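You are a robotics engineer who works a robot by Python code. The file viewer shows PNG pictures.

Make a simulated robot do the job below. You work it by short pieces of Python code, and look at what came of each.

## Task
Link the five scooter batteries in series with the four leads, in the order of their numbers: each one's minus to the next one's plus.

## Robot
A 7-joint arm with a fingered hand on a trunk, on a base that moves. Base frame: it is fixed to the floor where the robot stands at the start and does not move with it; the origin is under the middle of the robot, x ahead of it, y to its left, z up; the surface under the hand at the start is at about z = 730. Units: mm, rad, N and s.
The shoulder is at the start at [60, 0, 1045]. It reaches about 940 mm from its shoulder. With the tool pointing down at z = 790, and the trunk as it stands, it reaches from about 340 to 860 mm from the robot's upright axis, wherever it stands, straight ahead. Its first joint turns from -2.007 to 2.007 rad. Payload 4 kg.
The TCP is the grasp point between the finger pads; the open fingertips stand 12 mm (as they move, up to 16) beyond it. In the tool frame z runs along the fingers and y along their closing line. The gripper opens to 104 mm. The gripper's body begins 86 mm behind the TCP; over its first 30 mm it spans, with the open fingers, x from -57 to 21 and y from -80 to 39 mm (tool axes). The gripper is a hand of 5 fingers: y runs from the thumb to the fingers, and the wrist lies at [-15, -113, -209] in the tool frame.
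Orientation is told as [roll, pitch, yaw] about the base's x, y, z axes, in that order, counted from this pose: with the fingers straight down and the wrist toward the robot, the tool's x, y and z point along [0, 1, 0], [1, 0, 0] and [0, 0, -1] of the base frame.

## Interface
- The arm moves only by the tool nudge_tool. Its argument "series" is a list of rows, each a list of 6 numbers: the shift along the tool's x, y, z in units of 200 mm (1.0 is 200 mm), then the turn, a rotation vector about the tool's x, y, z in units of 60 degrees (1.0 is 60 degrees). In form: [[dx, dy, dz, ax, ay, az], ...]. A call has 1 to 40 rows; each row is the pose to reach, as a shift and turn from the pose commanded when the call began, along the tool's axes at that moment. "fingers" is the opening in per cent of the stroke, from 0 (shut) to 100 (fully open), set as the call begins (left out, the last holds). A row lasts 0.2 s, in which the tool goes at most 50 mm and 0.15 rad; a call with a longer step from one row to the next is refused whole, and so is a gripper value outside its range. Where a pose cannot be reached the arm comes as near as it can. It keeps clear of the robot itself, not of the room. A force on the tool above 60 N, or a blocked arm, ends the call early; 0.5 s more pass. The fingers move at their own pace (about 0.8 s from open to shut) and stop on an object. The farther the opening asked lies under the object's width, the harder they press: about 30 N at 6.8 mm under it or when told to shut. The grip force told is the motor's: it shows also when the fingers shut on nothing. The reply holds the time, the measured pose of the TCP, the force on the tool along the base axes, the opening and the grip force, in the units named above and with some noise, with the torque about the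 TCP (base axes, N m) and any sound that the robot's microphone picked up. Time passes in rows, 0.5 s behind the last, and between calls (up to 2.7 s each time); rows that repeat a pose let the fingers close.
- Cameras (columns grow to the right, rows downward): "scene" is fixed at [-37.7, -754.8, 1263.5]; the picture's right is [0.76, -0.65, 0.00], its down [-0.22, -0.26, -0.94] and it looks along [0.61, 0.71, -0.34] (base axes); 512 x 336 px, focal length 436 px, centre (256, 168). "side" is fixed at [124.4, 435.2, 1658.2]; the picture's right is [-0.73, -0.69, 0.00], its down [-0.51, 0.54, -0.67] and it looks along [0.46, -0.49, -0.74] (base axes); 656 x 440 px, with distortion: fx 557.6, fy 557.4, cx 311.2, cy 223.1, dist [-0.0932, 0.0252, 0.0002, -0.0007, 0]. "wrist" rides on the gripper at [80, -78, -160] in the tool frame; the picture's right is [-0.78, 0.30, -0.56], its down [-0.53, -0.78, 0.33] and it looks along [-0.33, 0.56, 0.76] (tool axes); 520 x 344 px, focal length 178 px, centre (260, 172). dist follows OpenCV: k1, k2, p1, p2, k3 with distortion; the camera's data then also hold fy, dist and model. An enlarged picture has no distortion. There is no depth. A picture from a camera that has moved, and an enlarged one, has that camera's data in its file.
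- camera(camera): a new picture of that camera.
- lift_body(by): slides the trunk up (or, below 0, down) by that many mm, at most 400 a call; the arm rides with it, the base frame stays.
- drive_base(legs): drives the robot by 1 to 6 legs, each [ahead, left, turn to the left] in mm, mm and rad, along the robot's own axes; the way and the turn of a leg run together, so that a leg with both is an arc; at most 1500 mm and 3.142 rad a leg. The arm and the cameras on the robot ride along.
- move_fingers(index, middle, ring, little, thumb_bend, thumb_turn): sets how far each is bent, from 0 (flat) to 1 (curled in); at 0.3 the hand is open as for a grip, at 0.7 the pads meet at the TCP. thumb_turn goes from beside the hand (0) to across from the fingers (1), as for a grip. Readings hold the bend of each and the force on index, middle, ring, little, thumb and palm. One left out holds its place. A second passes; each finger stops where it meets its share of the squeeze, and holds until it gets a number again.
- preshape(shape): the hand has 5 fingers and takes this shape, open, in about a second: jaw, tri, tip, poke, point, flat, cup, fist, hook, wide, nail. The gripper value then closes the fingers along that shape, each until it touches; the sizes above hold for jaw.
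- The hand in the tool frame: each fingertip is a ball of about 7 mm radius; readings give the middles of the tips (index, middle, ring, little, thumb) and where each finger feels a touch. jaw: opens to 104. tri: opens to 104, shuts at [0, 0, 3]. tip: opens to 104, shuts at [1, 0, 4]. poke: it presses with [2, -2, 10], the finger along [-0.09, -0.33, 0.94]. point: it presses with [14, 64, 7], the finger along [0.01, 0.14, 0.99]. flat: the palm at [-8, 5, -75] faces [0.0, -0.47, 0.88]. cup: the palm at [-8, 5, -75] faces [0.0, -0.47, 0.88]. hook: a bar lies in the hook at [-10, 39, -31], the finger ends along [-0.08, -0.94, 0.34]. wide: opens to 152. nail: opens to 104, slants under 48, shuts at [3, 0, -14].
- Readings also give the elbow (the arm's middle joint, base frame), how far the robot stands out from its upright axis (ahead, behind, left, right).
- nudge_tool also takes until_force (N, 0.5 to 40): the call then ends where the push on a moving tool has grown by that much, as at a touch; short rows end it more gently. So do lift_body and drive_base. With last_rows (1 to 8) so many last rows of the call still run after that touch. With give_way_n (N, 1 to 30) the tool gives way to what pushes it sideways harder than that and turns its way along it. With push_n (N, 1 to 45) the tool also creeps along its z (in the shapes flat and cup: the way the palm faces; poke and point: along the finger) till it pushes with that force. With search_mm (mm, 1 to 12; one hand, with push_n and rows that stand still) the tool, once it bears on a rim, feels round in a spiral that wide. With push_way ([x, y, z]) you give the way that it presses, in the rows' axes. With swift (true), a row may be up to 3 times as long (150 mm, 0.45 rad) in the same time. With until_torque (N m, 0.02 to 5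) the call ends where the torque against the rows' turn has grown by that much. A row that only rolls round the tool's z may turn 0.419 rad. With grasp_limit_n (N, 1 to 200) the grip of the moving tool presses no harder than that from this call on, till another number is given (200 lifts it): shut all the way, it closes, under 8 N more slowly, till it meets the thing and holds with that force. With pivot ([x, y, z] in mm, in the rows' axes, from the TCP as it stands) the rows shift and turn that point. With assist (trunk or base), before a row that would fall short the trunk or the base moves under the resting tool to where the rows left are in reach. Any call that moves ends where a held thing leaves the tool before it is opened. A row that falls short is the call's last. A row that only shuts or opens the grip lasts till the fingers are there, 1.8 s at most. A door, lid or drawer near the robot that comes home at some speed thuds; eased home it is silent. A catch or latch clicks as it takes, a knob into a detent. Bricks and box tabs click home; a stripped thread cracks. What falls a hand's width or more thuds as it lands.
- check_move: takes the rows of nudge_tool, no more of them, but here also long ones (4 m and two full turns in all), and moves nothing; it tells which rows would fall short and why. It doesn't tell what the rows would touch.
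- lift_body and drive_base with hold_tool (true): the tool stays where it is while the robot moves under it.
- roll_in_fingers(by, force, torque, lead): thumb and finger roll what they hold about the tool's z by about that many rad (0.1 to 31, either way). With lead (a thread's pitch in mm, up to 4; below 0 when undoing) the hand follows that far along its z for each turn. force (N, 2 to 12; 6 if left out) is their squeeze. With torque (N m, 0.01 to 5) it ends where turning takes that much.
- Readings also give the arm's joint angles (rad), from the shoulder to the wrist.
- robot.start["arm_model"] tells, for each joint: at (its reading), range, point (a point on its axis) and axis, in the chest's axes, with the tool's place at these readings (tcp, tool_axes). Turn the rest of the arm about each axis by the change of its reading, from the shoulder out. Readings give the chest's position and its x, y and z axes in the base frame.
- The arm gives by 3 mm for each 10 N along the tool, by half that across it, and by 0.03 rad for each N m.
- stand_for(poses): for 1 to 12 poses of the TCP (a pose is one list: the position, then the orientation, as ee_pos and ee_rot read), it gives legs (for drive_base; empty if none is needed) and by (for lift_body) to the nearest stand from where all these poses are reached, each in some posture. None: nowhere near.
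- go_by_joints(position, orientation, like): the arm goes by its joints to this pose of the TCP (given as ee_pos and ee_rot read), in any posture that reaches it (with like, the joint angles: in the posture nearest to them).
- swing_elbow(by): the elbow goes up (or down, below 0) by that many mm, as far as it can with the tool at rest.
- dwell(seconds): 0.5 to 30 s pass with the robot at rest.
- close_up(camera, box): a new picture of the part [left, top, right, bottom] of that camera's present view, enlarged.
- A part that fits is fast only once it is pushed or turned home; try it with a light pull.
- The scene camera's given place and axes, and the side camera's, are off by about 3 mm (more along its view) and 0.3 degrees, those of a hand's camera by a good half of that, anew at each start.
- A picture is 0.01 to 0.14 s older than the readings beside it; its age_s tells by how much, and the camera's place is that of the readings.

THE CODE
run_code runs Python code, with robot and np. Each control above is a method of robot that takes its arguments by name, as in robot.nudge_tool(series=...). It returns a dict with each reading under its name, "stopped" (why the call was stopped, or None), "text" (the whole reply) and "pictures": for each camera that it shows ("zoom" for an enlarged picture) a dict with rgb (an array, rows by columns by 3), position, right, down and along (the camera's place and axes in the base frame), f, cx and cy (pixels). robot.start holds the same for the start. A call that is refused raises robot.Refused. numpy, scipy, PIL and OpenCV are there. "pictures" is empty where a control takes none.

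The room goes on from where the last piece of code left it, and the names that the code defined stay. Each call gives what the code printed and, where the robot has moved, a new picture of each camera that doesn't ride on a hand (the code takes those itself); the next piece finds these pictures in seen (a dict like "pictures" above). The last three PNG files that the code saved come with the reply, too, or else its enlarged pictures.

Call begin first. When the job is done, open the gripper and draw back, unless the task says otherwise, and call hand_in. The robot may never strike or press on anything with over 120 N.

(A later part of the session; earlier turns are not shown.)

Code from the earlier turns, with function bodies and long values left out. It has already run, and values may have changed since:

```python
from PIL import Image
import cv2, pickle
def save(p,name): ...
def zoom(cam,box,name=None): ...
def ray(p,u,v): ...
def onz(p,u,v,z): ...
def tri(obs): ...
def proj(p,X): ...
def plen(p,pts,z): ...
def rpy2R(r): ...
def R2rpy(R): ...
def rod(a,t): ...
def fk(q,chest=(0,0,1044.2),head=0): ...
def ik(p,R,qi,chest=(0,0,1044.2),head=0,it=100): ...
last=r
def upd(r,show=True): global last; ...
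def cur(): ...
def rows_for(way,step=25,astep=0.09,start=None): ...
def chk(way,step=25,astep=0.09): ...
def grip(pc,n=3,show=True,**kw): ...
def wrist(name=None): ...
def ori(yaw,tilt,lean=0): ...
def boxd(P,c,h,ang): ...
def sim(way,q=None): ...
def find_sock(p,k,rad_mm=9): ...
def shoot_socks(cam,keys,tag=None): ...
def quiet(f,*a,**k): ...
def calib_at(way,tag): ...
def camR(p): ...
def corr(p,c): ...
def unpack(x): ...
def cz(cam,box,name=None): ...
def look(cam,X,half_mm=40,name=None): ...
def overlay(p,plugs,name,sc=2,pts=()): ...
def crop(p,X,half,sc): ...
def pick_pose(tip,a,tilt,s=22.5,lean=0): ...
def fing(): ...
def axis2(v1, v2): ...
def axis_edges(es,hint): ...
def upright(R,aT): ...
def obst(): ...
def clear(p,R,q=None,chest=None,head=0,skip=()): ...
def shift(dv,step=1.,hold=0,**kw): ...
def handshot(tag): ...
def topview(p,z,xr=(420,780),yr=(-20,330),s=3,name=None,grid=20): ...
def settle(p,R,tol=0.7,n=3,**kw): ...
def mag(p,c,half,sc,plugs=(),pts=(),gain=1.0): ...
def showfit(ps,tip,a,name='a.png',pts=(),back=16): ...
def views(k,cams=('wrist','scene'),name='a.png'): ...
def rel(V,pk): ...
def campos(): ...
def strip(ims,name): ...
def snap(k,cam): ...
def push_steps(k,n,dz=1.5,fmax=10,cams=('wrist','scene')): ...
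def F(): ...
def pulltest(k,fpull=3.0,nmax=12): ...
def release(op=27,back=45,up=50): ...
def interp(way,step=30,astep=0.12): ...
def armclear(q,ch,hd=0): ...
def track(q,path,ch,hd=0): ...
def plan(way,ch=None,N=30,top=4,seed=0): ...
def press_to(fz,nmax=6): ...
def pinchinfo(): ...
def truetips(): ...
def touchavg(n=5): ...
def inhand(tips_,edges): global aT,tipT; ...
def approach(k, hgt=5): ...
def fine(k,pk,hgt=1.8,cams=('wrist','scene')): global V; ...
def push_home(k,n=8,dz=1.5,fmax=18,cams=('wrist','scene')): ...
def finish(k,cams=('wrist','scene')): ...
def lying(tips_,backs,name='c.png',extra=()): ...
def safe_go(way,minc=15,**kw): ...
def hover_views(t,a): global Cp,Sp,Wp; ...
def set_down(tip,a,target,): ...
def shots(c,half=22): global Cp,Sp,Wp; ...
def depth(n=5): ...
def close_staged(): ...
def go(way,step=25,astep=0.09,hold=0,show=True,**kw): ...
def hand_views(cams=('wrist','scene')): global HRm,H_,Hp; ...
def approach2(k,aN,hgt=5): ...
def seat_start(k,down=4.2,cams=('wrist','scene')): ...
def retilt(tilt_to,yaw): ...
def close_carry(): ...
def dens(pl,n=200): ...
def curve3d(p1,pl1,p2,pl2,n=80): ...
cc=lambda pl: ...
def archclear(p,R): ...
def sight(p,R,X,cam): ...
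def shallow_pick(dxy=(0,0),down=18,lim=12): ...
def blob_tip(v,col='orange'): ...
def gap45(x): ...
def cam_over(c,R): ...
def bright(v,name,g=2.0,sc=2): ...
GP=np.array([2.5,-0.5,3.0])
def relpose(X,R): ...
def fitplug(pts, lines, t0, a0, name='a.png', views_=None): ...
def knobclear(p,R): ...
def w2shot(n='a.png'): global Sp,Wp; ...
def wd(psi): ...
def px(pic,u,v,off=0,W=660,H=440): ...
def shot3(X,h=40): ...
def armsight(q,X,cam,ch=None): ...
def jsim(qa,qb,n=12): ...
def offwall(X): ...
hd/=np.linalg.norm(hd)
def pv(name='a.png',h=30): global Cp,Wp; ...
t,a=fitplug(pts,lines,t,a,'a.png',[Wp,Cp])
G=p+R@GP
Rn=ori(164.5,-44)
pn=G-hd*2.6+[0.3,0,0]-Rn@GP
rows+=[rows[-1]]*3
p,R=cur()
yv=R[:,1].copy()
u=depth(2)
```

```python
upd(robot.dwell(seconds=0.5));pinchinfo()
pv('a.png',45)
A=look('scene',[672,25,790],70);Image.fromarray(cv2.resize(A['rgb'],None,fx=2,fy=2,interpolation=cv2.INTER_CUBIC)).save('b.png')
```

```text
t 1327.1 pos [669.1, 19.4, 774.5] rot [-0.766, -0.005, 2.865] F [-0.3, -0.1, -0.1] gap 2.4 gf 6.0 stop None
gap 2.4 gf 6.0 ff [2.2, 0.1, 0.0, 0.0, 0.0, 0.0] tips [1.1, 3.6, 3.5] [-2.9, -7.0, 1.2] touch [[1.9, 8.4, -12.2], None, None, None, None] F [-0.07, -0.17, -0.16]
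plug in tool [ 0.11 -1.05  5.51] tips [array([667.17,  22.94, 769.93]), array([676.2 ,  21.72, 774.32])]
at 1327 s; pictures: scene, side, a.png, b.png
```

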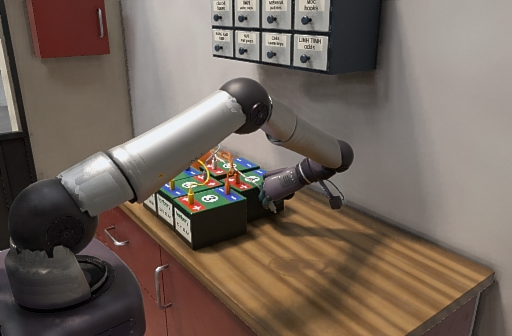

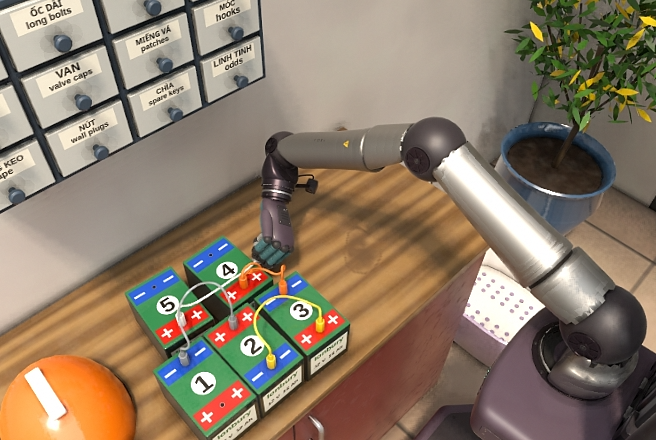

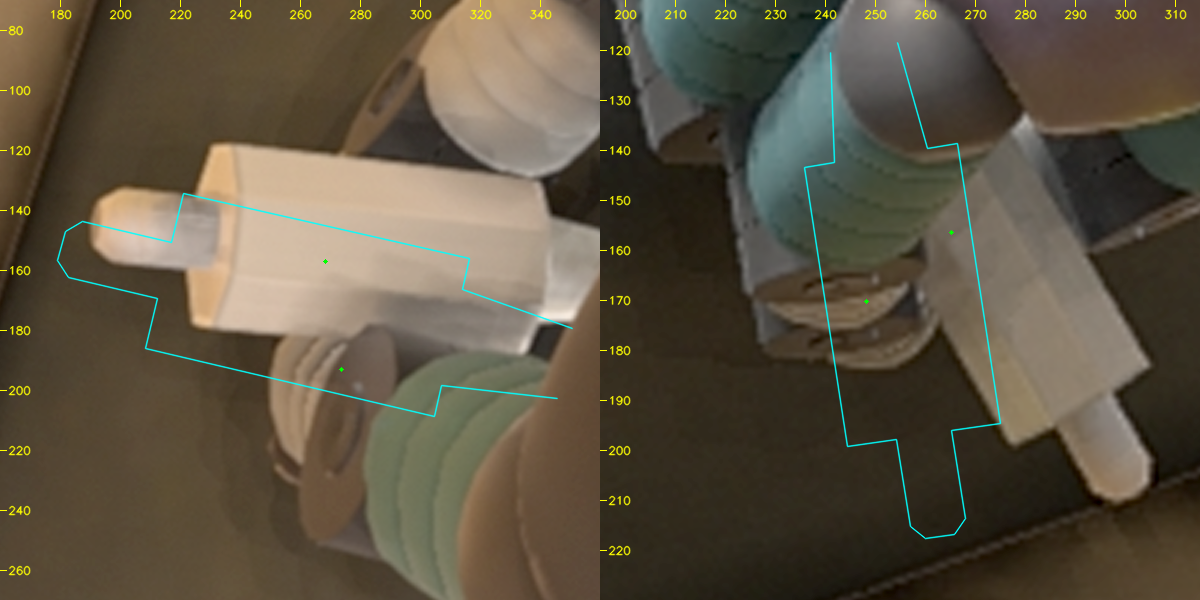

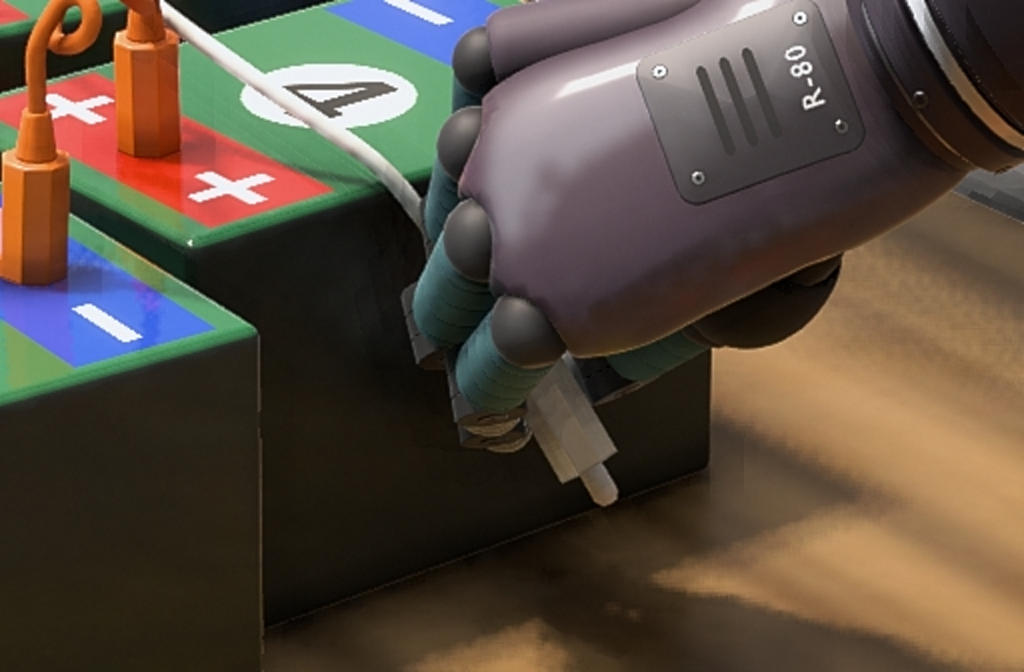

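```python
grip(10,n=4,show=False,grasp_limit_n=3);grip(22,n=5,show=False)
upd(robot.dwell(seconds=2));pinchinfo()
pv('a.png')
```

```text
t 1332.3 pos [669.1, 19.3, 774.6] rot [-0.765, -0.005, 2.865] F [0.0, -0.1, -0.2] gap 24.5 gf 0.0 stop None
gap 24.5 gf 0.0 ff [0.1, 0.1, 0.0, 0.1, 0.1, 0.0] tips [0.1, 18.9, 4.1] [0.1, -19.9, 2.9] touch None F [-0.04, -0.05, 0.14]
plug in tool [ 0.11 -1.03  5.65] tips [array([652.76,  28.11, 770.37]), array([688.33,  17.15, 771.04])]
at 1332 s; pictures: scene, side, a.png
```

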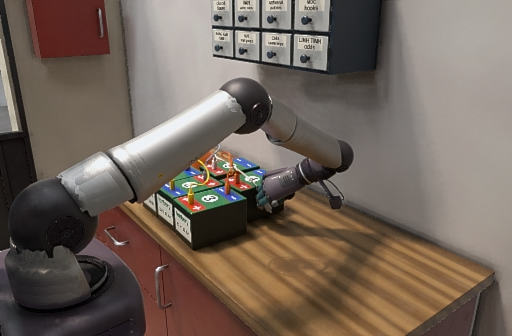

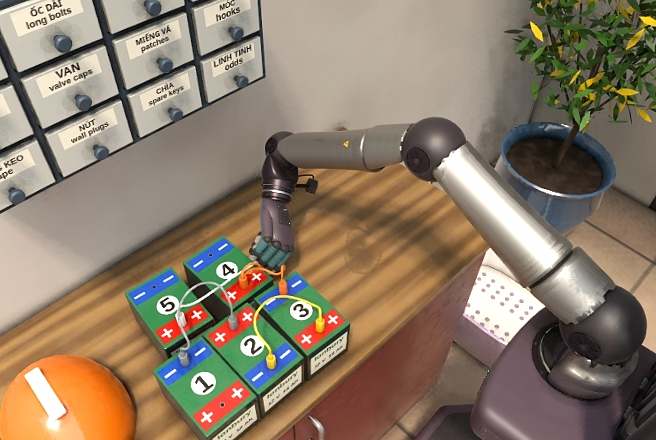

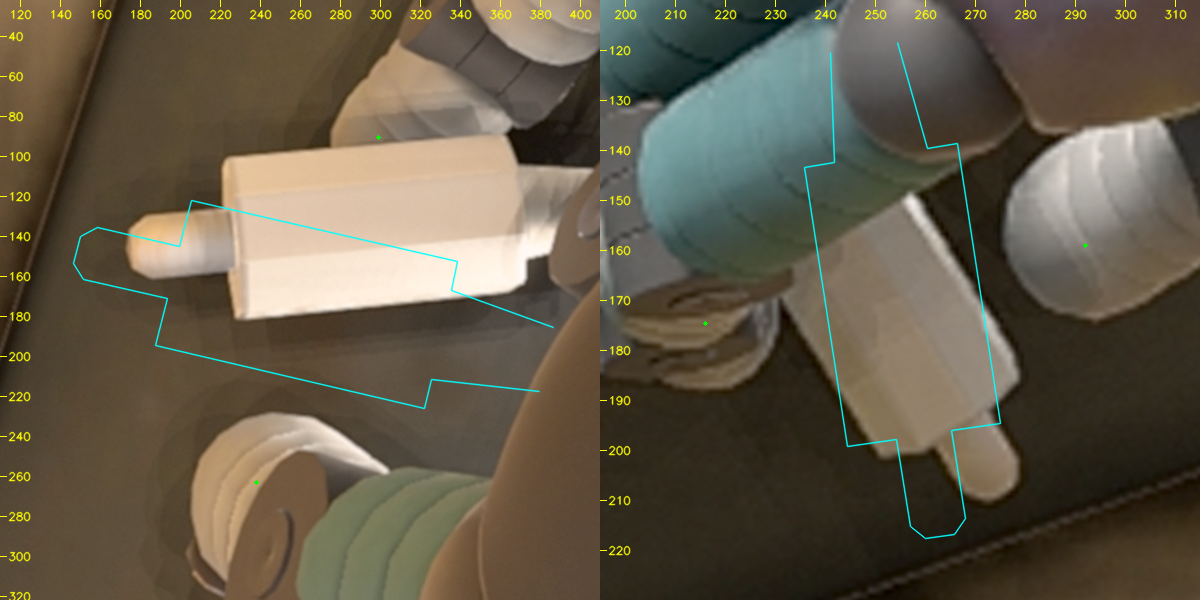

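```python
grip(32,n=4,show=False)
p,R=cur();hd=np.array([R[0,2],R[1,2],0]);hd/=np.linalg.norm(hd)
shift(-hd*38+[0,0,6],step=3,hold=3,until_force=2.5);pinchinfo()
upd(robot.dwell(seconds=2))
Wp=look('wrist',[668,22,780],45);Cp=look('scene',[668,22,780],45)
showfit([Wp,Cp],t,a,'a.png',back=24)
A=look('scene',[660,60,810],80);Image.fromarray(cv2.resize(A['rgb'],None,fx=2,fy=2,interpolation=cv2.INTER_CUBIC)).save('b.png')
```

```text
t 1336.9 pos [659.1, -16.6, 782.9] rot [-0.765, -0.003, 2.865] F [-0.5, 0.1, 0.2] gap 34.0 gf 0.1 stop None
gap 34.0 gf 0.1 ff [0.0, 0.0, 0.0, 0.1, 0.1, 0.0] tips [1.3, 24.4, 4.0] [-0.3, -23.9, 3.0] touch None F [0.01, -0.07, 0.26]
t 1339.1 pos [659.1, -16.5, 782.9] rot [-0.765, -0.005, 2.865] F [0.6, 0.3, -0.7] gap 34.0 gf 0.0 stop None
at 1339 s; pictures: scene, side, a.png, b.png
```

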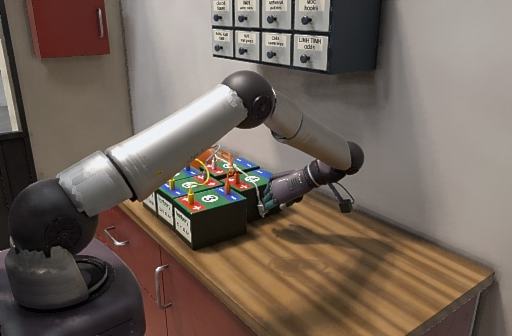

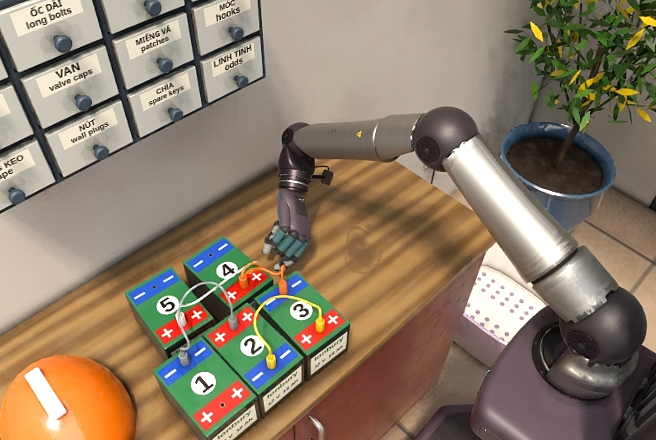

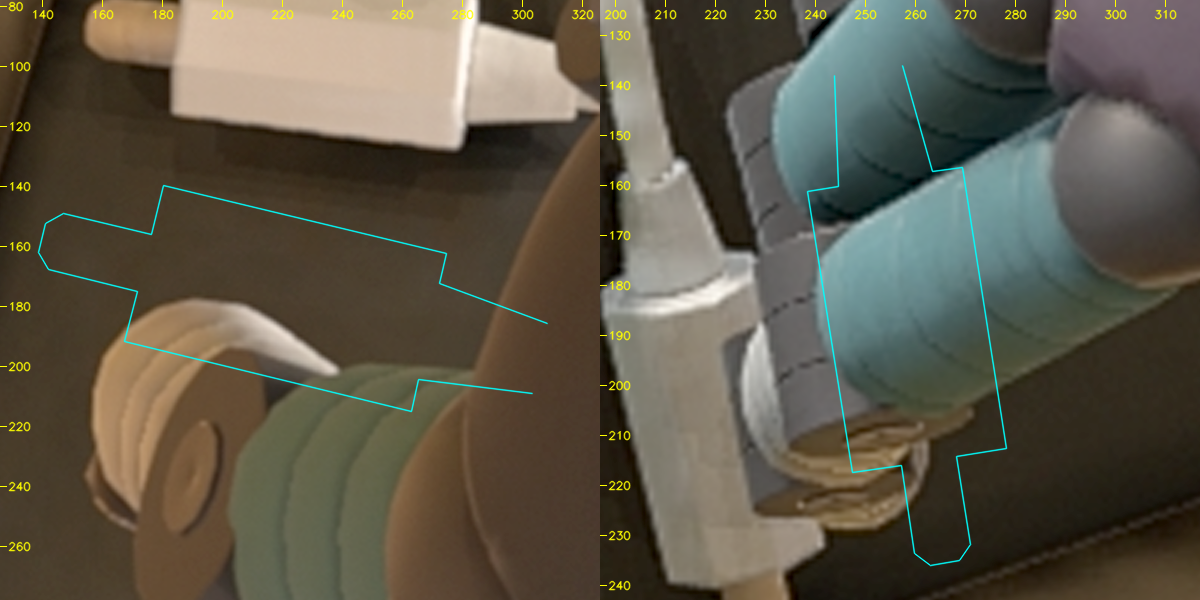

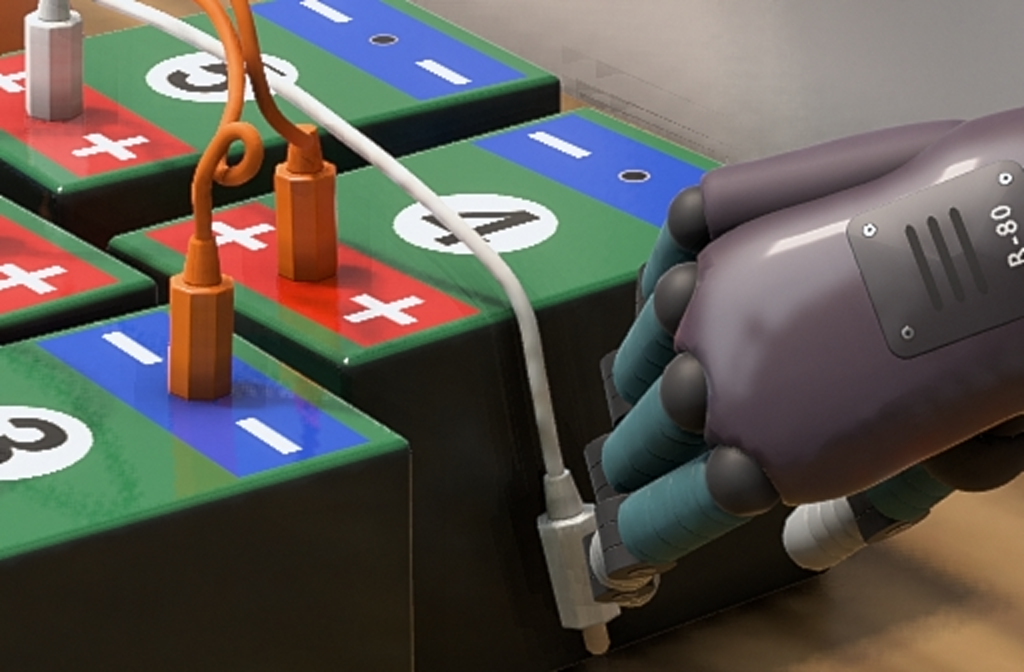

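```python
t=np.array([652,24,743.]);a=np.array([.15,0,-.99])
Wp=look('wrist',t-24*a,40);Cp=look('scene',t-24*a,40)
showfit([Wp,Cp],t,a,'a.png',back=24)
```

```text
at 1339 s; pictures: a.png
```

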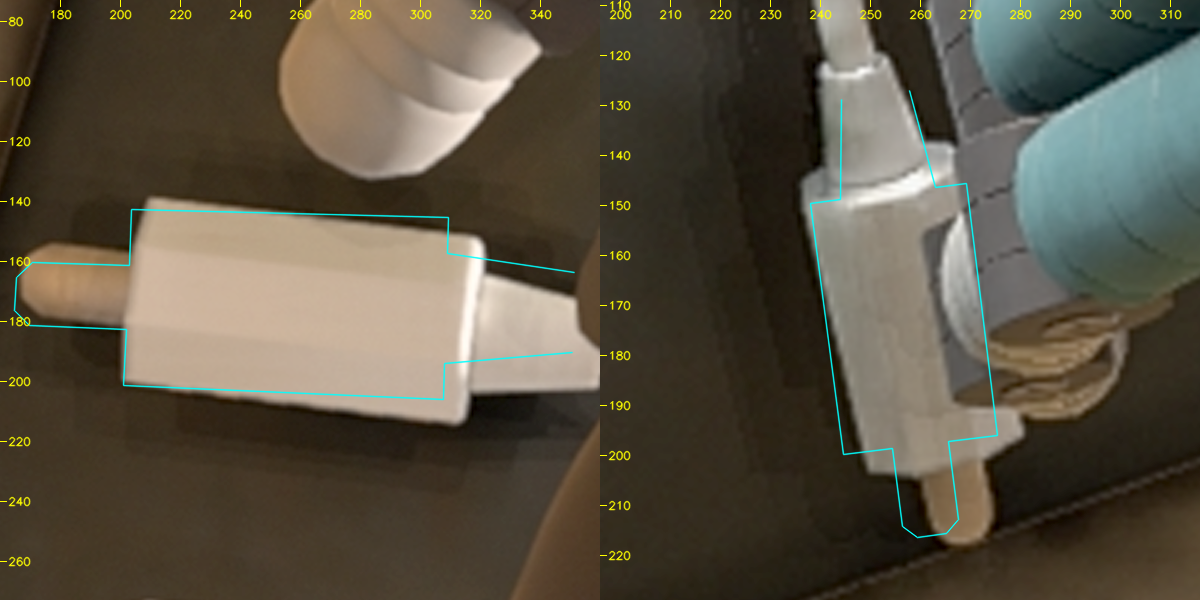

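```python
pts=[(Wp,166.5,165.5,0),(Cp,269.3,218.3,0),(Cp,246.8,122.5,45.5),(Wp,355,187,45.5)]
lines=[(Wp,(210,138.5),(316,151)),(Wp,(201,201),(312,214.5)),(Cp,(236.5,150),(247.5,201))]
t,a=fitplug(pts,lines,t,a,'a.png',[Wp,Cp])
print('mid',t-23.5*a,'off',offwall(t-23.5*a),offwall(t-35*a),offwall(t))
def roll_from(pic,u,v,t,a):
    # angle (deg) about the axis of an edge seen at pixel (u,v); returned as azimuth of that corner
    o,d=ray(pic,u,v);n=np.cross(d,a);n/=np.linalg.norm(n);off=(o-t)@n
    w=-(d-a*(d@a));w/=np.linalg.norm(w);s=np.clip(off/7.7,-1,1);c=n*s+w*np.sqrt(1-s*s);return c
for pic,uv in ((Wp,(260,161)),(Wp,(260,186)),(Cp,(250,175))):
    c=roll_from(pic,*uv,t,a);print(c.round(2),(np.degrees(np.arctan2(c[1],c[0]))+22.5)%45+135)
```

```text
tip [651.42  19.33 744.35] a [ 0.11 -0.19 -0.98] res [-0.1 -0.3 -0.6 -0.2  0.5  0.4  0.2 -0.2 -0.1  0.   0.1  0.3  0.1 -0.1 -0.3]
mid [648.92  23.74 767.29] off 13.90501119577813 11.796842057881108 18.213008999306822
[-0.25 -0.95  0.16] 142.6739098807741
[ 0.46 -0.86  0.22] 140.69829006793418
[-0.92 -0.4  -0.02] 136.10403297008656
at 1339 s; pictures: a.png
```

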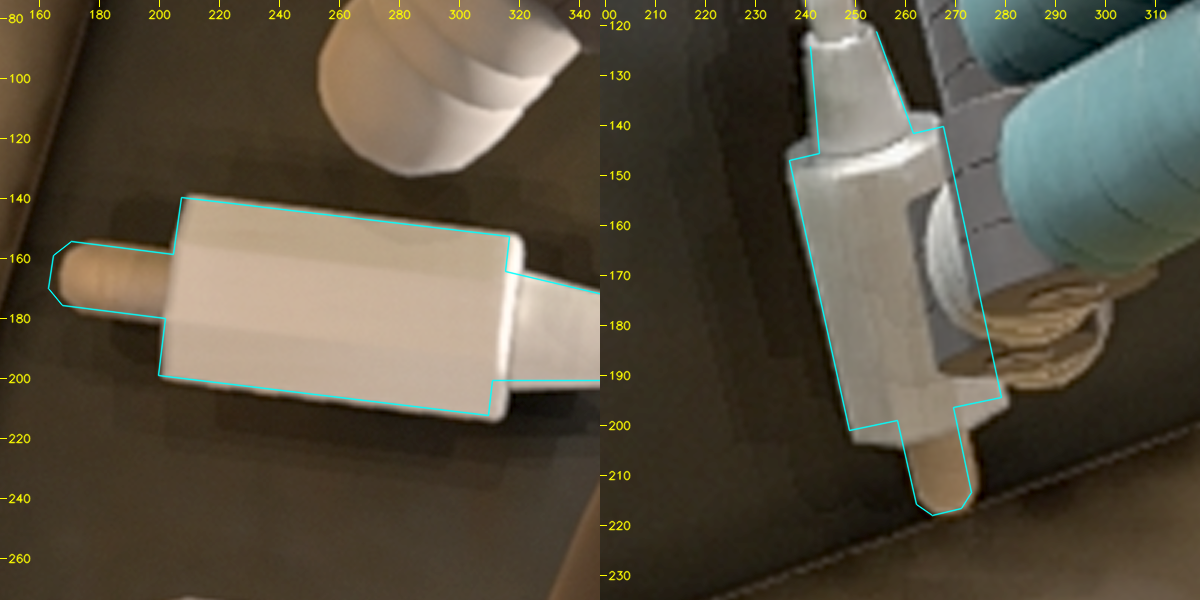

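```python
def gripR(psi,a,ang=55):
    y=np.array([np.cos(np.radians(psi)),np.sin(np.radians(psi)),0.]);y-=a*(a@y);y/=np.linalg.norm(y)
    w=np.cross(a,y)   # horizontal approach direction
    x=a*np.sin(np.radians(ang))-w*np.cos(np.radians(ang));z=a*np.cos(np.radians(ang))+w*np.sin(np.radians(ang))
    R=np.stack([x,y,z],1);assert np.linalg.det(R)>0.99;return R
print(np.abs(gripR(170,np.array([0,0,-1.]))-ori(170,-55)).max())
q=np.array(last['joint angles']);ch=last['chest position'];hh=last['robot x, y, heading'][2]
for psi in (175,180,183,186):
  for ang in (55,58):
    Rp=gripR(psi,a,ang);pk=t-24*a-Rp@GP
    qq,e=ik(pk,Rp,q,ch,hh)
    tips=[pk+Rp@np.array(x) for x in ([0.5,14.5,5.8],[0.3,-15,4.8])]
    print(psi,ang,pk.round(1),qq.round(2),round(e,4),clear(pk,Rp),[round(offwall(x)-7,1) for x in tips],armsight(qq,t-10*a,'scene'))
```

```text
2.7755575615628914e-17
175 55 [647.9  23.6 771.6] [ 0.01  1.18  0.14  0.91 -2.59 -1.62 -0.31] 0.0001 (5.8, 'bat4') [np.float64(3.0), np.float64(4.4)] (122, 5)
175 58 [647.9  23.4 771.6] [ 0.04  1.2   0.16  0.91 -2.57 -1.63 -0.35] 0.0001 (9.2, 'bat4') [np.float64(3.0), np.float64(4.4)] (116, 3)
180 55 [648.   23.5 771.6] [-0.01  1.23  0.14  0.81 -2.63 -1.71 -0.32] 0.0001 (8.2, 'bat4') [np.float64(4.3), np.float64(3.1)] (116, 4)
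180 58 [648.   23.3 771.6] [ 0.01  1.25  0.16  0.8  -2.61 -1.73 -0.35] 0.0001 (11.6, 'bat4') [np.float64(4.3), np.float64(3.2)] (110, 2)
183 55 [648.   23.5 771.6] [-0.02  1.27  0.14  0.74 -2.65 -1.77 -0.32] 0.0001 (9.6, 'bat4') [np.float64(5.1), np.float64(2.4)] (112, 3)
183 58 [648.   23.3 771.6] [ 0.    1.28  0.16  0.73 -2.64 -1.79 -0.35] 0.0 (13.0, 'bat4') [np.float64(5.1), np.float64(2.4)] (105, 1)
186 55 [648.1  23.5 771.6] [-0.03  1.3   0.14  0.68 -2.68 -1.83 -0.33] 0.0 (11.0, 'bat4') [np.float64(5.9), np.float64(1.7)] (107, 2)
186 58 [648.1  23.3 771.6] [-0.01  1.32  0.16  0.66 -2.66 -1.85 -0.36] 0.0 (14.4, 'bat4') [np.float64(5.8), np.float64(1.7)] (100, 1)
at 1339 s; pictures: none, as the robot has not moved
```

```python
Rp=gripR(185,a,56);pk=t-24*a-Rp@GP;w=np.cross(a,Rp[:,1])
grip(23,n=3,show=False)
go([(pk-w*32,Rp),(pk-w*15,Rp),(pk-w*2.5,Rp)],step=4,astep=0.06,hold=3,until_force=3)
print(last['joint angles'],last['chest position']);pinchinfo()
pv('a.png')
```

```text
t 1344.7 pos [648.1, 20.7, 769.7] rot [-0.78, 0.087, -3.037] F [0.1, -0.5, 0.4] gap 26.2 gf 0.0 stop None
[-0.042, 1.286, 0.077, 0.7, -2.606, -1.833, -0.365] [46.7, -151.0, 981.6]
gap 26.2 gf 0.0 ff [0.1, 0.0, 0.1, 0.0, 0.0, 0.0] tips [-0.6, 18.7, 5.0] [0.2, -19.7, 2.8] touch None F [0.15, 0.32, -0.34]
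plug in tool [-0.33 -0.92  3.84] tips [array([630.2 ,  24.06, 763.75]), array([666.8 ,  25.77, 767.94])]
at 1345 s; pictures: scene, side, a.png
```

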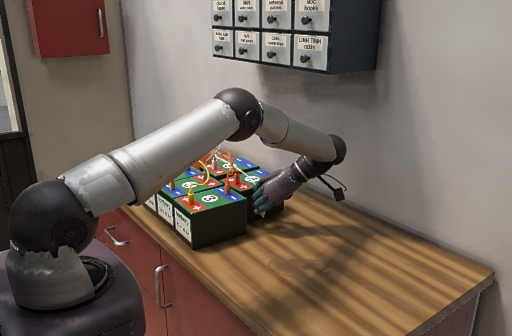

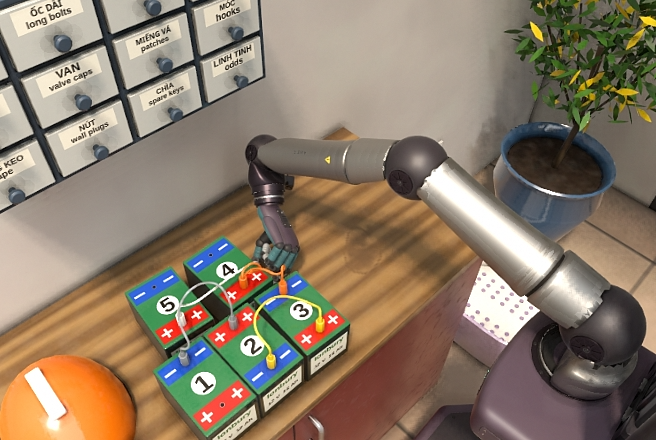

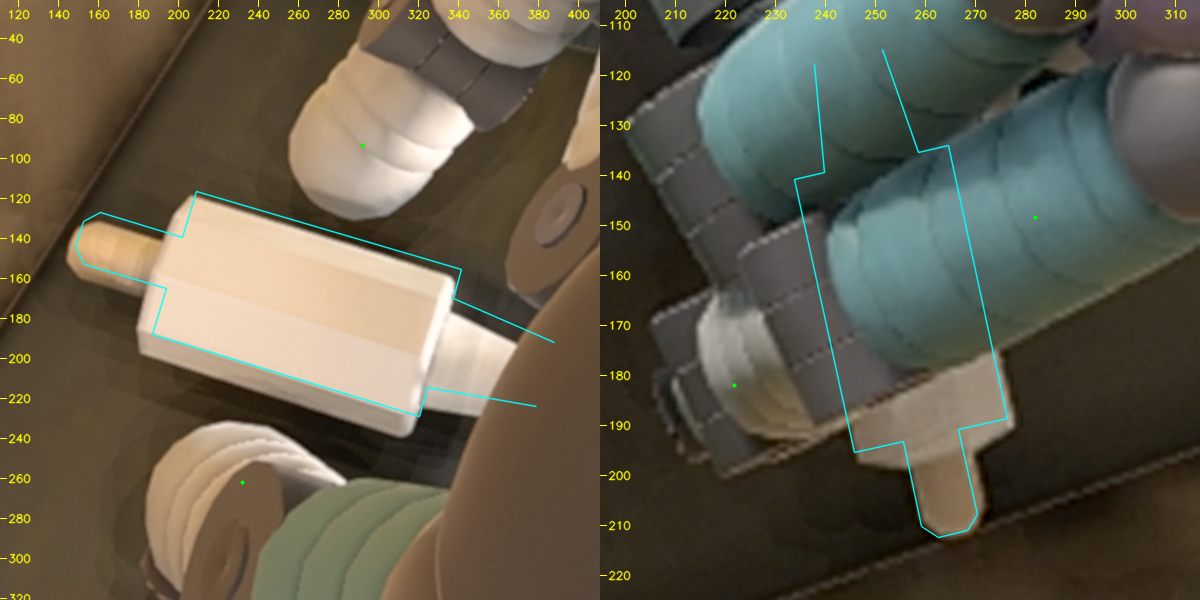

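```python
def rec2(rowsI,X,h=26):
    W_=look('wrist',X,h);C_=look('scene',X,h)
    for r_,pic in zip(rowsI,(W_,C_)):
        d=(X-pic['position'])@pic['along'];s=pic['f']/d;uv=proj(pic,X);half=26*s
        M=np.array([[165/half,0,165-uv[0]*165/half],[0,165/half,165-uv[1]*165/half]])
        im=cv2.warpAffine(pic['rgb'],M,(330,330),flags=cv2.INTER_CUBIC).copy()
        cv2.line(im,(165,0),(165,330),(0,255,0),1);cv2.line(im,(0,165),(330,165),(0,255,0),1)
        r_.append(im)
def ramp(lims,X,first=True):
    rowsI=[[],[]]
    for L in lims:
        grip(0,n=5 if L==lims[0] and first else 3,grasp_limit_n=L,show=False);print(L,end=' ');pinchinfo();rec2(rowsI,X)
        if not last.get('touch') or not last['touch'][0] or not last['touch'][4] or last['touch'][0][2]<0.5: break
    Image.fromarray(np.vstack([np.hstack(r_[-6:]) for r_ in rowsI])).save('b.png')
grip(18,n=3,show=False,grasp_limit_n=3);grip(14,n=3,show=False);pinchinfo()
pv('a.png')
ramp([2,3,4.5,6],t-23*a)
```

```text
gap 14.3 gf 2.4 ff [1.7, 0.0, 0.0, 0.0, 1.7, 0.1] tips [0.5, 12.6, 4.5] [0.2, -15.0, 3.4] touch [[0.1, 7.0, 3.7], None, None, None, [0.1, -7.9, 3.1]] F [0.14, 0.07, 0.08]
plug in tool [-0.49 -0.84  3.84] tips [array([636.5 ,  23.47, 763.76]), array([662.23,  25.61, 767.01])]
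2 gap 13.8 gf 1.8 ff [1.7, 0.1, 0.1, 0.0, 1.5, 0.1] tips [0.5, 12.6, 4.5] [-0.3, -13.9, 2.5] touch [[0.5, 6.9, 3.5], None, None, None, [0.4, -7.9, 3.2]] F [-0.19, -0.05, 0.3]
3 gap 12.4 gf 2.7 ff [2.4, 0.1, 0.1, 0.1, 2.4, 0.0] tips [0.7, 12.3, 4.5] [-0.3, -13.9, 2.5] touch [[-0.2, 7.0, 3.8], None, None, None, [-0.1, -7.7, 3.5]] F [-0.41, -0.07, 0.21]
4.5 gap 13.7 gf 4.6 ff [3.9, 0.0, 0.0, 0.1, 3.9, 0.0] tips [0.7, 12.3, 4.5] [0.2, -13.9, 2.4] touch [[1.4, 6.9, 4.6], None, None, None, [-0.3, -7.8, 3.1]] F [0.01, 0.21, -0.15]
6 gap 12.2 gf 6.2 ff [4.9, 0.0, 0.0, 0.0, 5.0, 0.1] tips [0.7, 12.3, 4.5] [0.2, -13.9, 2.4] touch [[0.0, 7.4, 3.9], None, None, None, [-0.2, -7.9, 2.6]] F [-0.11, -0.07, -0.12]
at 1351 s; pictures: scene, side, a.png, b.png
```

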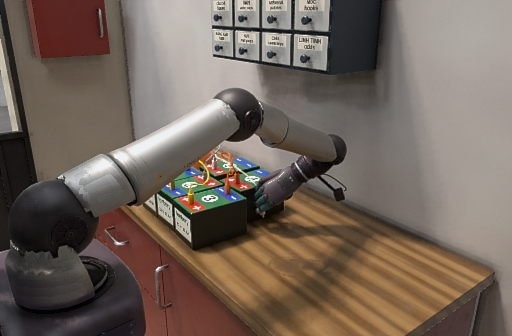

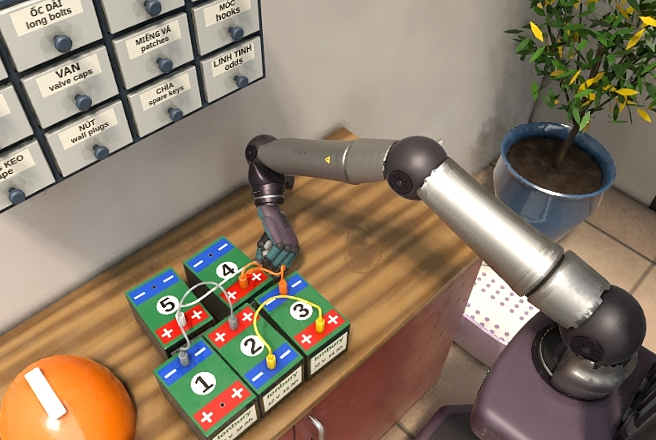

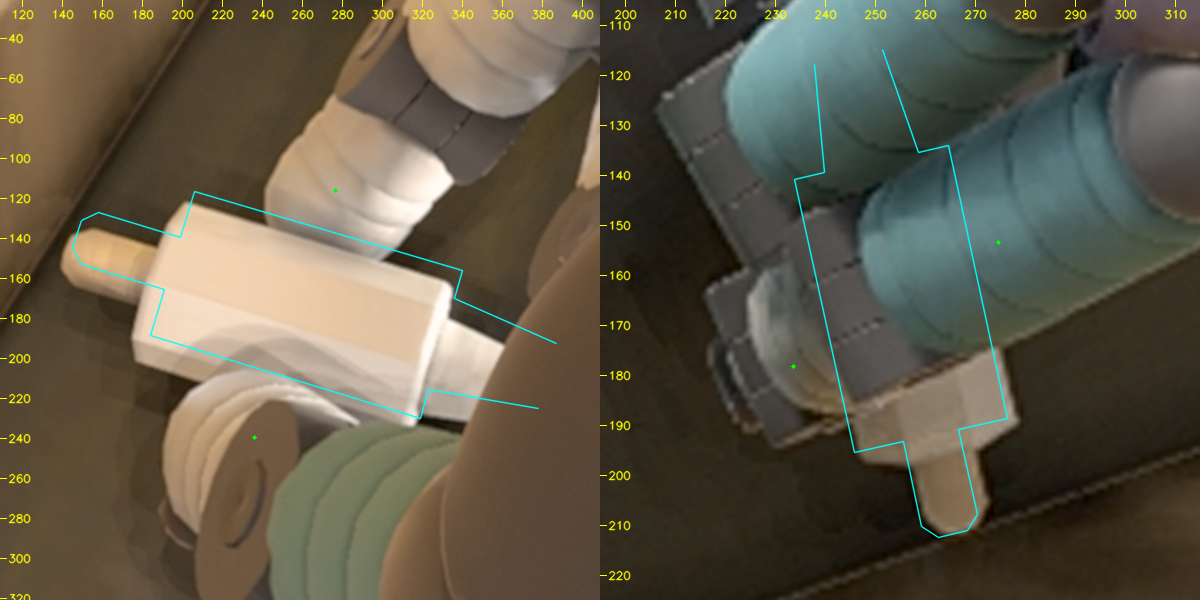

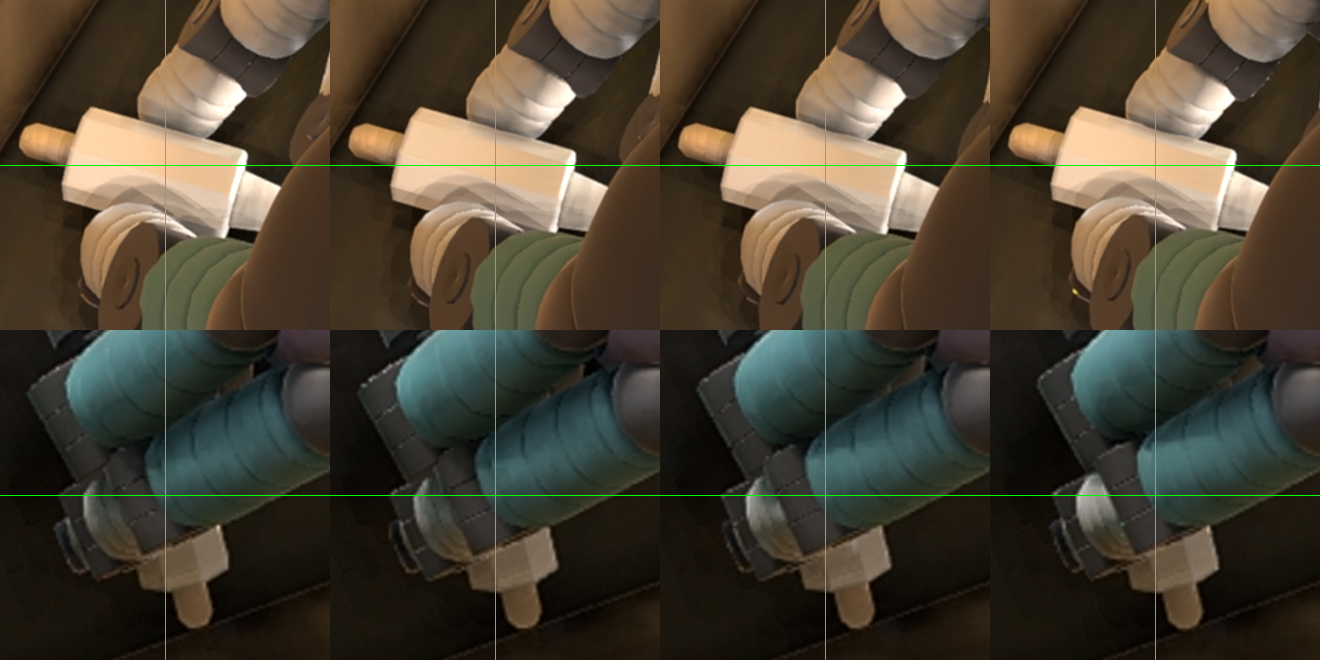

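```python
grip(19,n=4,show=False,grasp_limit_n=2)
shift(-a*3.0,step=1,hold=3,until_force=2.5)
grip(14,n=4,show=False);pinchinfo()
pv('a.png')
ramp([3,6,8,10],t-23*a)
```

```text
t 1354.3 pos [648.5, 21.6, 773.5] rot [-0.78, 0.087, -3.037] F [0.3, -0.2, 0.3] gap 18.8 gf 0.0 stop None
gap 11.3 gf 1.0 ff [1.3, 0.1, 0.0, 0.0, 1.2, 0.0] tips [-0.4, 13.1, 3.6] [0.1, -13.3, 3.1] touch [[-0.8, 7.0, 3.9], None, None, None, [0.0, -8.1, 3.5]] F [0.05, -0.19, -0.04]
plug in tool [ 3.35 -0.23  5.62] tips [array([635.99,  24.91, 768.99]), array([660.64,  26.79, 771.15])]
3 gap 9.2 gf 2.7 ff [2.9, 0.1, 0.0, 0.0, 2.9, 0.0] tips [0.8, 13.0, 3.7] [0.1, -13.3, 3.1] touch [[0.1, 7.1, 5.0], None, None, None, [-0.1, -6.8, 3.7]] F [-0.07, -0.34, -0.04]
6 gap 10.2 gf 6.2 ff [6.1, 0.1, 0.1, 0.0, 6.1, 0.0] tips [0.3, 11.6, 3.9] [0.0, -13.1, 3.6] touch [[-0.2, 7.0, 4.1], None, None, None, [0.1, -7.6, 3.4]] F [-0.12, -0.12, -0.11]
8 gap 8.8 gf 8.2 ff [7.6, 0.1, 0.0, 0.1, 7.8, 0.0] tips [0.3, 11.6, 3.9] [0.0, -13.1, 3.6] touch [[0.9, 7.2, 4.5], None, None, None, [0.3, -8.1, 2.9]] F [0.09, 0.07, -0.01]
10 gap 9.7 gf 9.7 ff [10.4, 0.0, 0.0, 0.1, 10.5, 0.0] tips [0.3, 11.6, 3.9] [0.0, -13.1, 3.6] touch [[0.0, 6.6, 4.7], None, None, None, [-0.4, -6.9, 3.3]] F [-0.06, 0.21, -0.08]
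at 1359 s; pictures: scene, side, a.png, b.png
```

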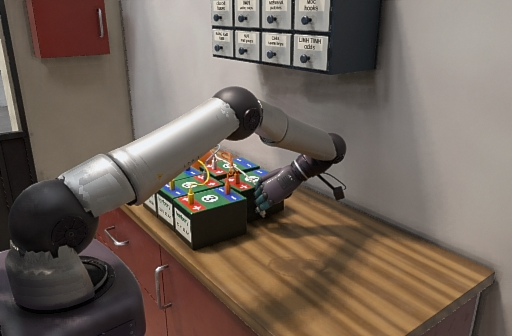

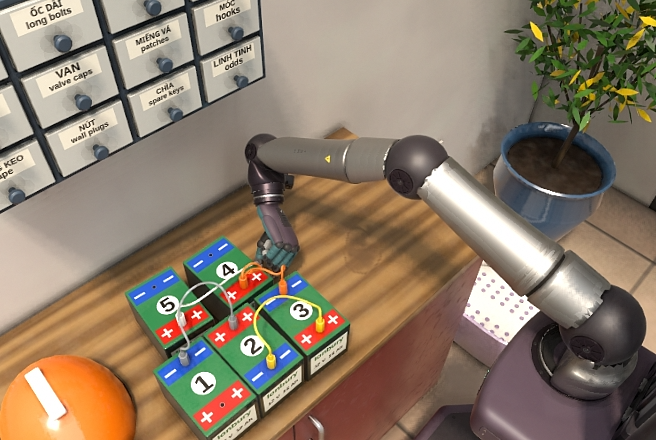

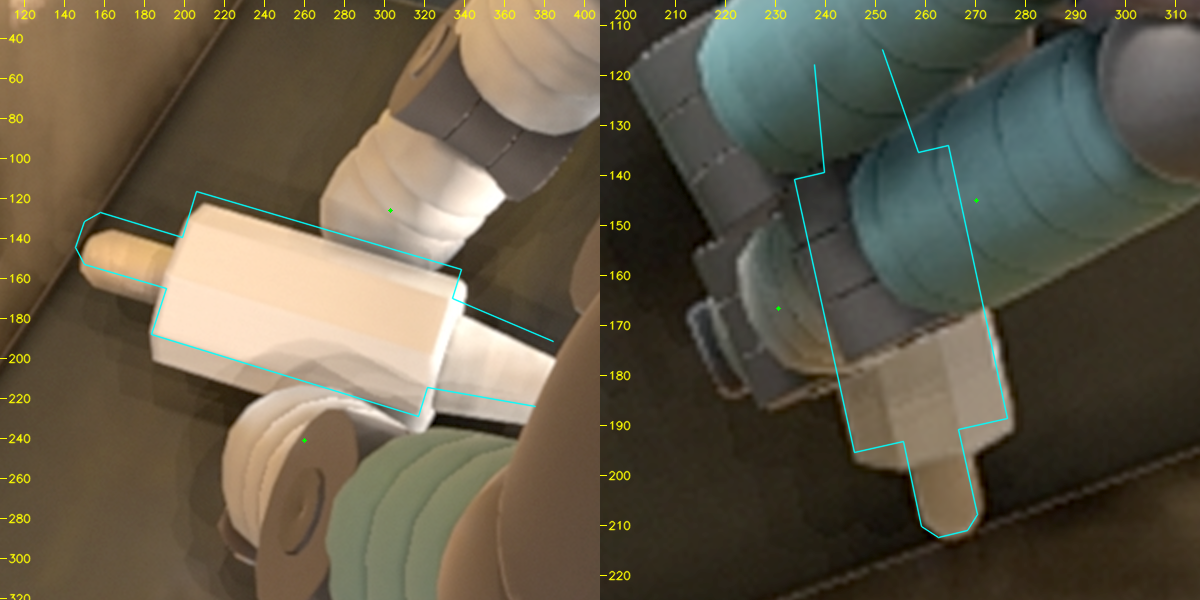

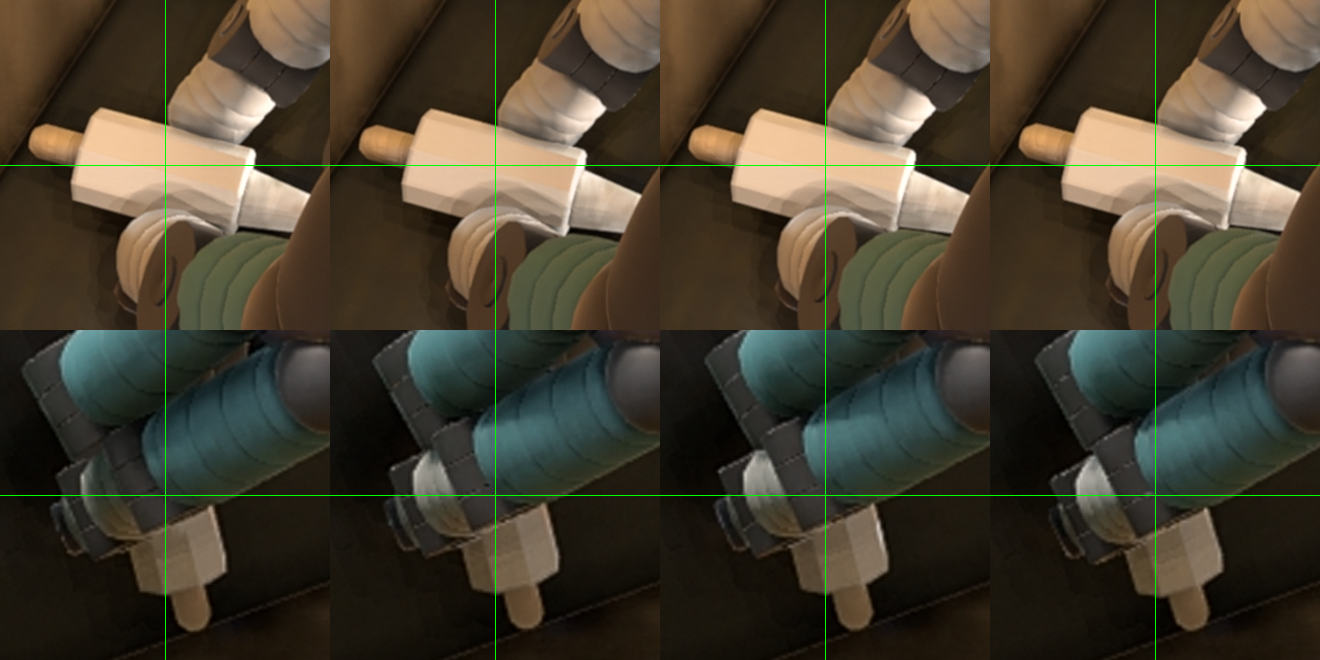

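```python
ramp([11.5,13,14.5,17],t-23*a,first=False)
```

```text
11.5 gap 8.7 gf 11.3 ff [10.6, 0.0, 0.0, 0.0, 10.7, 0.0] tips [1.3, 11.4, 3.4] [0.0, -13.1, 3.6] touch [[1.5, 7.2, 3.7], None, None, None, [0.1, -8.5, 1.9]] F [-0.15, -0.02, -0.2]
13 gap 9.1 gf 13.3 ff [13.2, 0.0, 0.0, 0.0, 13.2, 0.0] tips [1.3, 11.4, 3.4] [0.0, -13.1, 3.6] touch [[2.1, 6.5, 3.6], None, None, None, [0.0, -7.9, 3.1]] F [0.04, -0.16, 0.58]
14.5 gap 8.6 gf 14.6 ff [15.2, 0.0, 0.0, 0.1, 15.1, 0.1] tips [1.3, 11.4, 3.4] [-0.6, -11.6, 2.9] touch [[0.2, 6.7, 4.3], None, None, None, [0.3, -8.5, 2.5]] F [-0.21, 0.34, -0.21]
17 gap 8.6 gf 16.8 ff [16.3, 0.0, 0.0, 0.0, 16.2, 0.0] tips [1.3, 11.4, 3.4] [0.6, -13.4, 3.2] touch [[1.2, 6.9, 4.5], None, None, None, [0.7, -8.0, 3.6]] F [-0.17, 0.13, 0.01]
at 1362 s; pictures: scene, side, b.png
```

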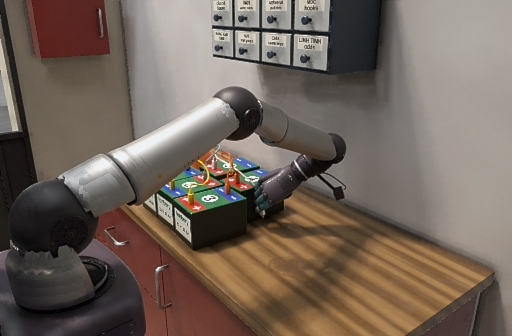

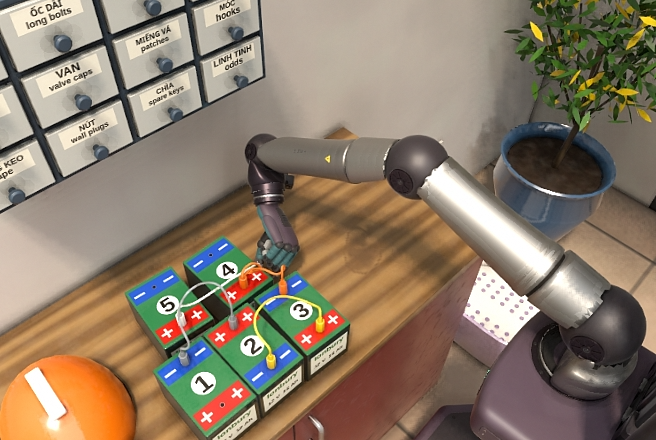

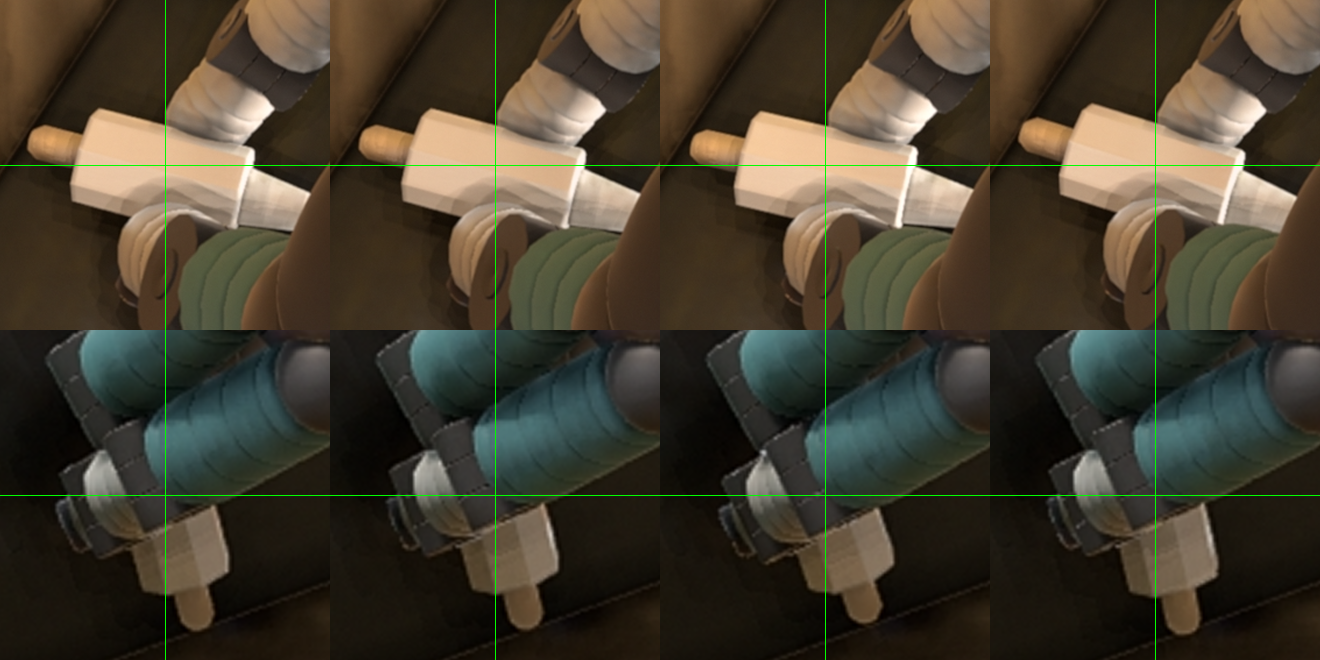

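```python
ramp([21,25,200,20,12],t-23*a,first=False)
```

```text
21 gap 7.6 gf 21.2 ff [20.3, 0.0, 0.1, 0.0, 20.3, 0.0] tips [1.3, 11.4, 3.4] [0.3, -11.7, 2.5] touch [[0.9, 8.1, 3.8], None, None, None, [0.5, -7.0, 3.6]] F [0.06, 0.05, 0.18]
25 gap 7.3 gf 25.3 ff [23.5, 0.0, 0.0, 0.1, 23.6, 0.1] tips [1.3, 11.4, 3.4] [0.3, -11.7, 2.5] touch [[0.6, 8.3, 3.7], None, None, None, [0.4, -6.7, 3.3]] F [-0.14, -0.35, 0.02]
200 gap 7.2 gf 30.5 ff [29.5, 0.0, 0.1, 0.1, 29.4, 0.0] tips [1.3, 11.4, 3.4] [0.4, -10.9, 2.9] touch [[1.8, 7.8, 3.9], None, None, None, [0.7, -6.8, 3.9]] F [-0.17, 0.09, -0.07]
20 gap 7.3 gf 20.3 ff [20.6, 0.0, 0.0, 0.0, 20.6, 0.1] tips [1.3, 11.4, 3.4] [0.0, -12.2, 2.6] touch [[0.7, 7.1, 3.5], None, None, None, [1.6, -6.3, 2.7]] F [-0.09, -0.31, -0.13]
12 gap 8.6 gf 12.4 ff [12.4, 0.1, 0.0, 0.0, 12.3, 0.1] tips [1.3, 11.4, 3.4] [-0.2, -12.5, 2.9] touch [[0.9, 7.6, 3.7], None, None, None, [-0.5, -8.0, 3.1]] F [0.1, -0.02, 0.01]
at 1366 s; pictures: scene, side, b.png
```

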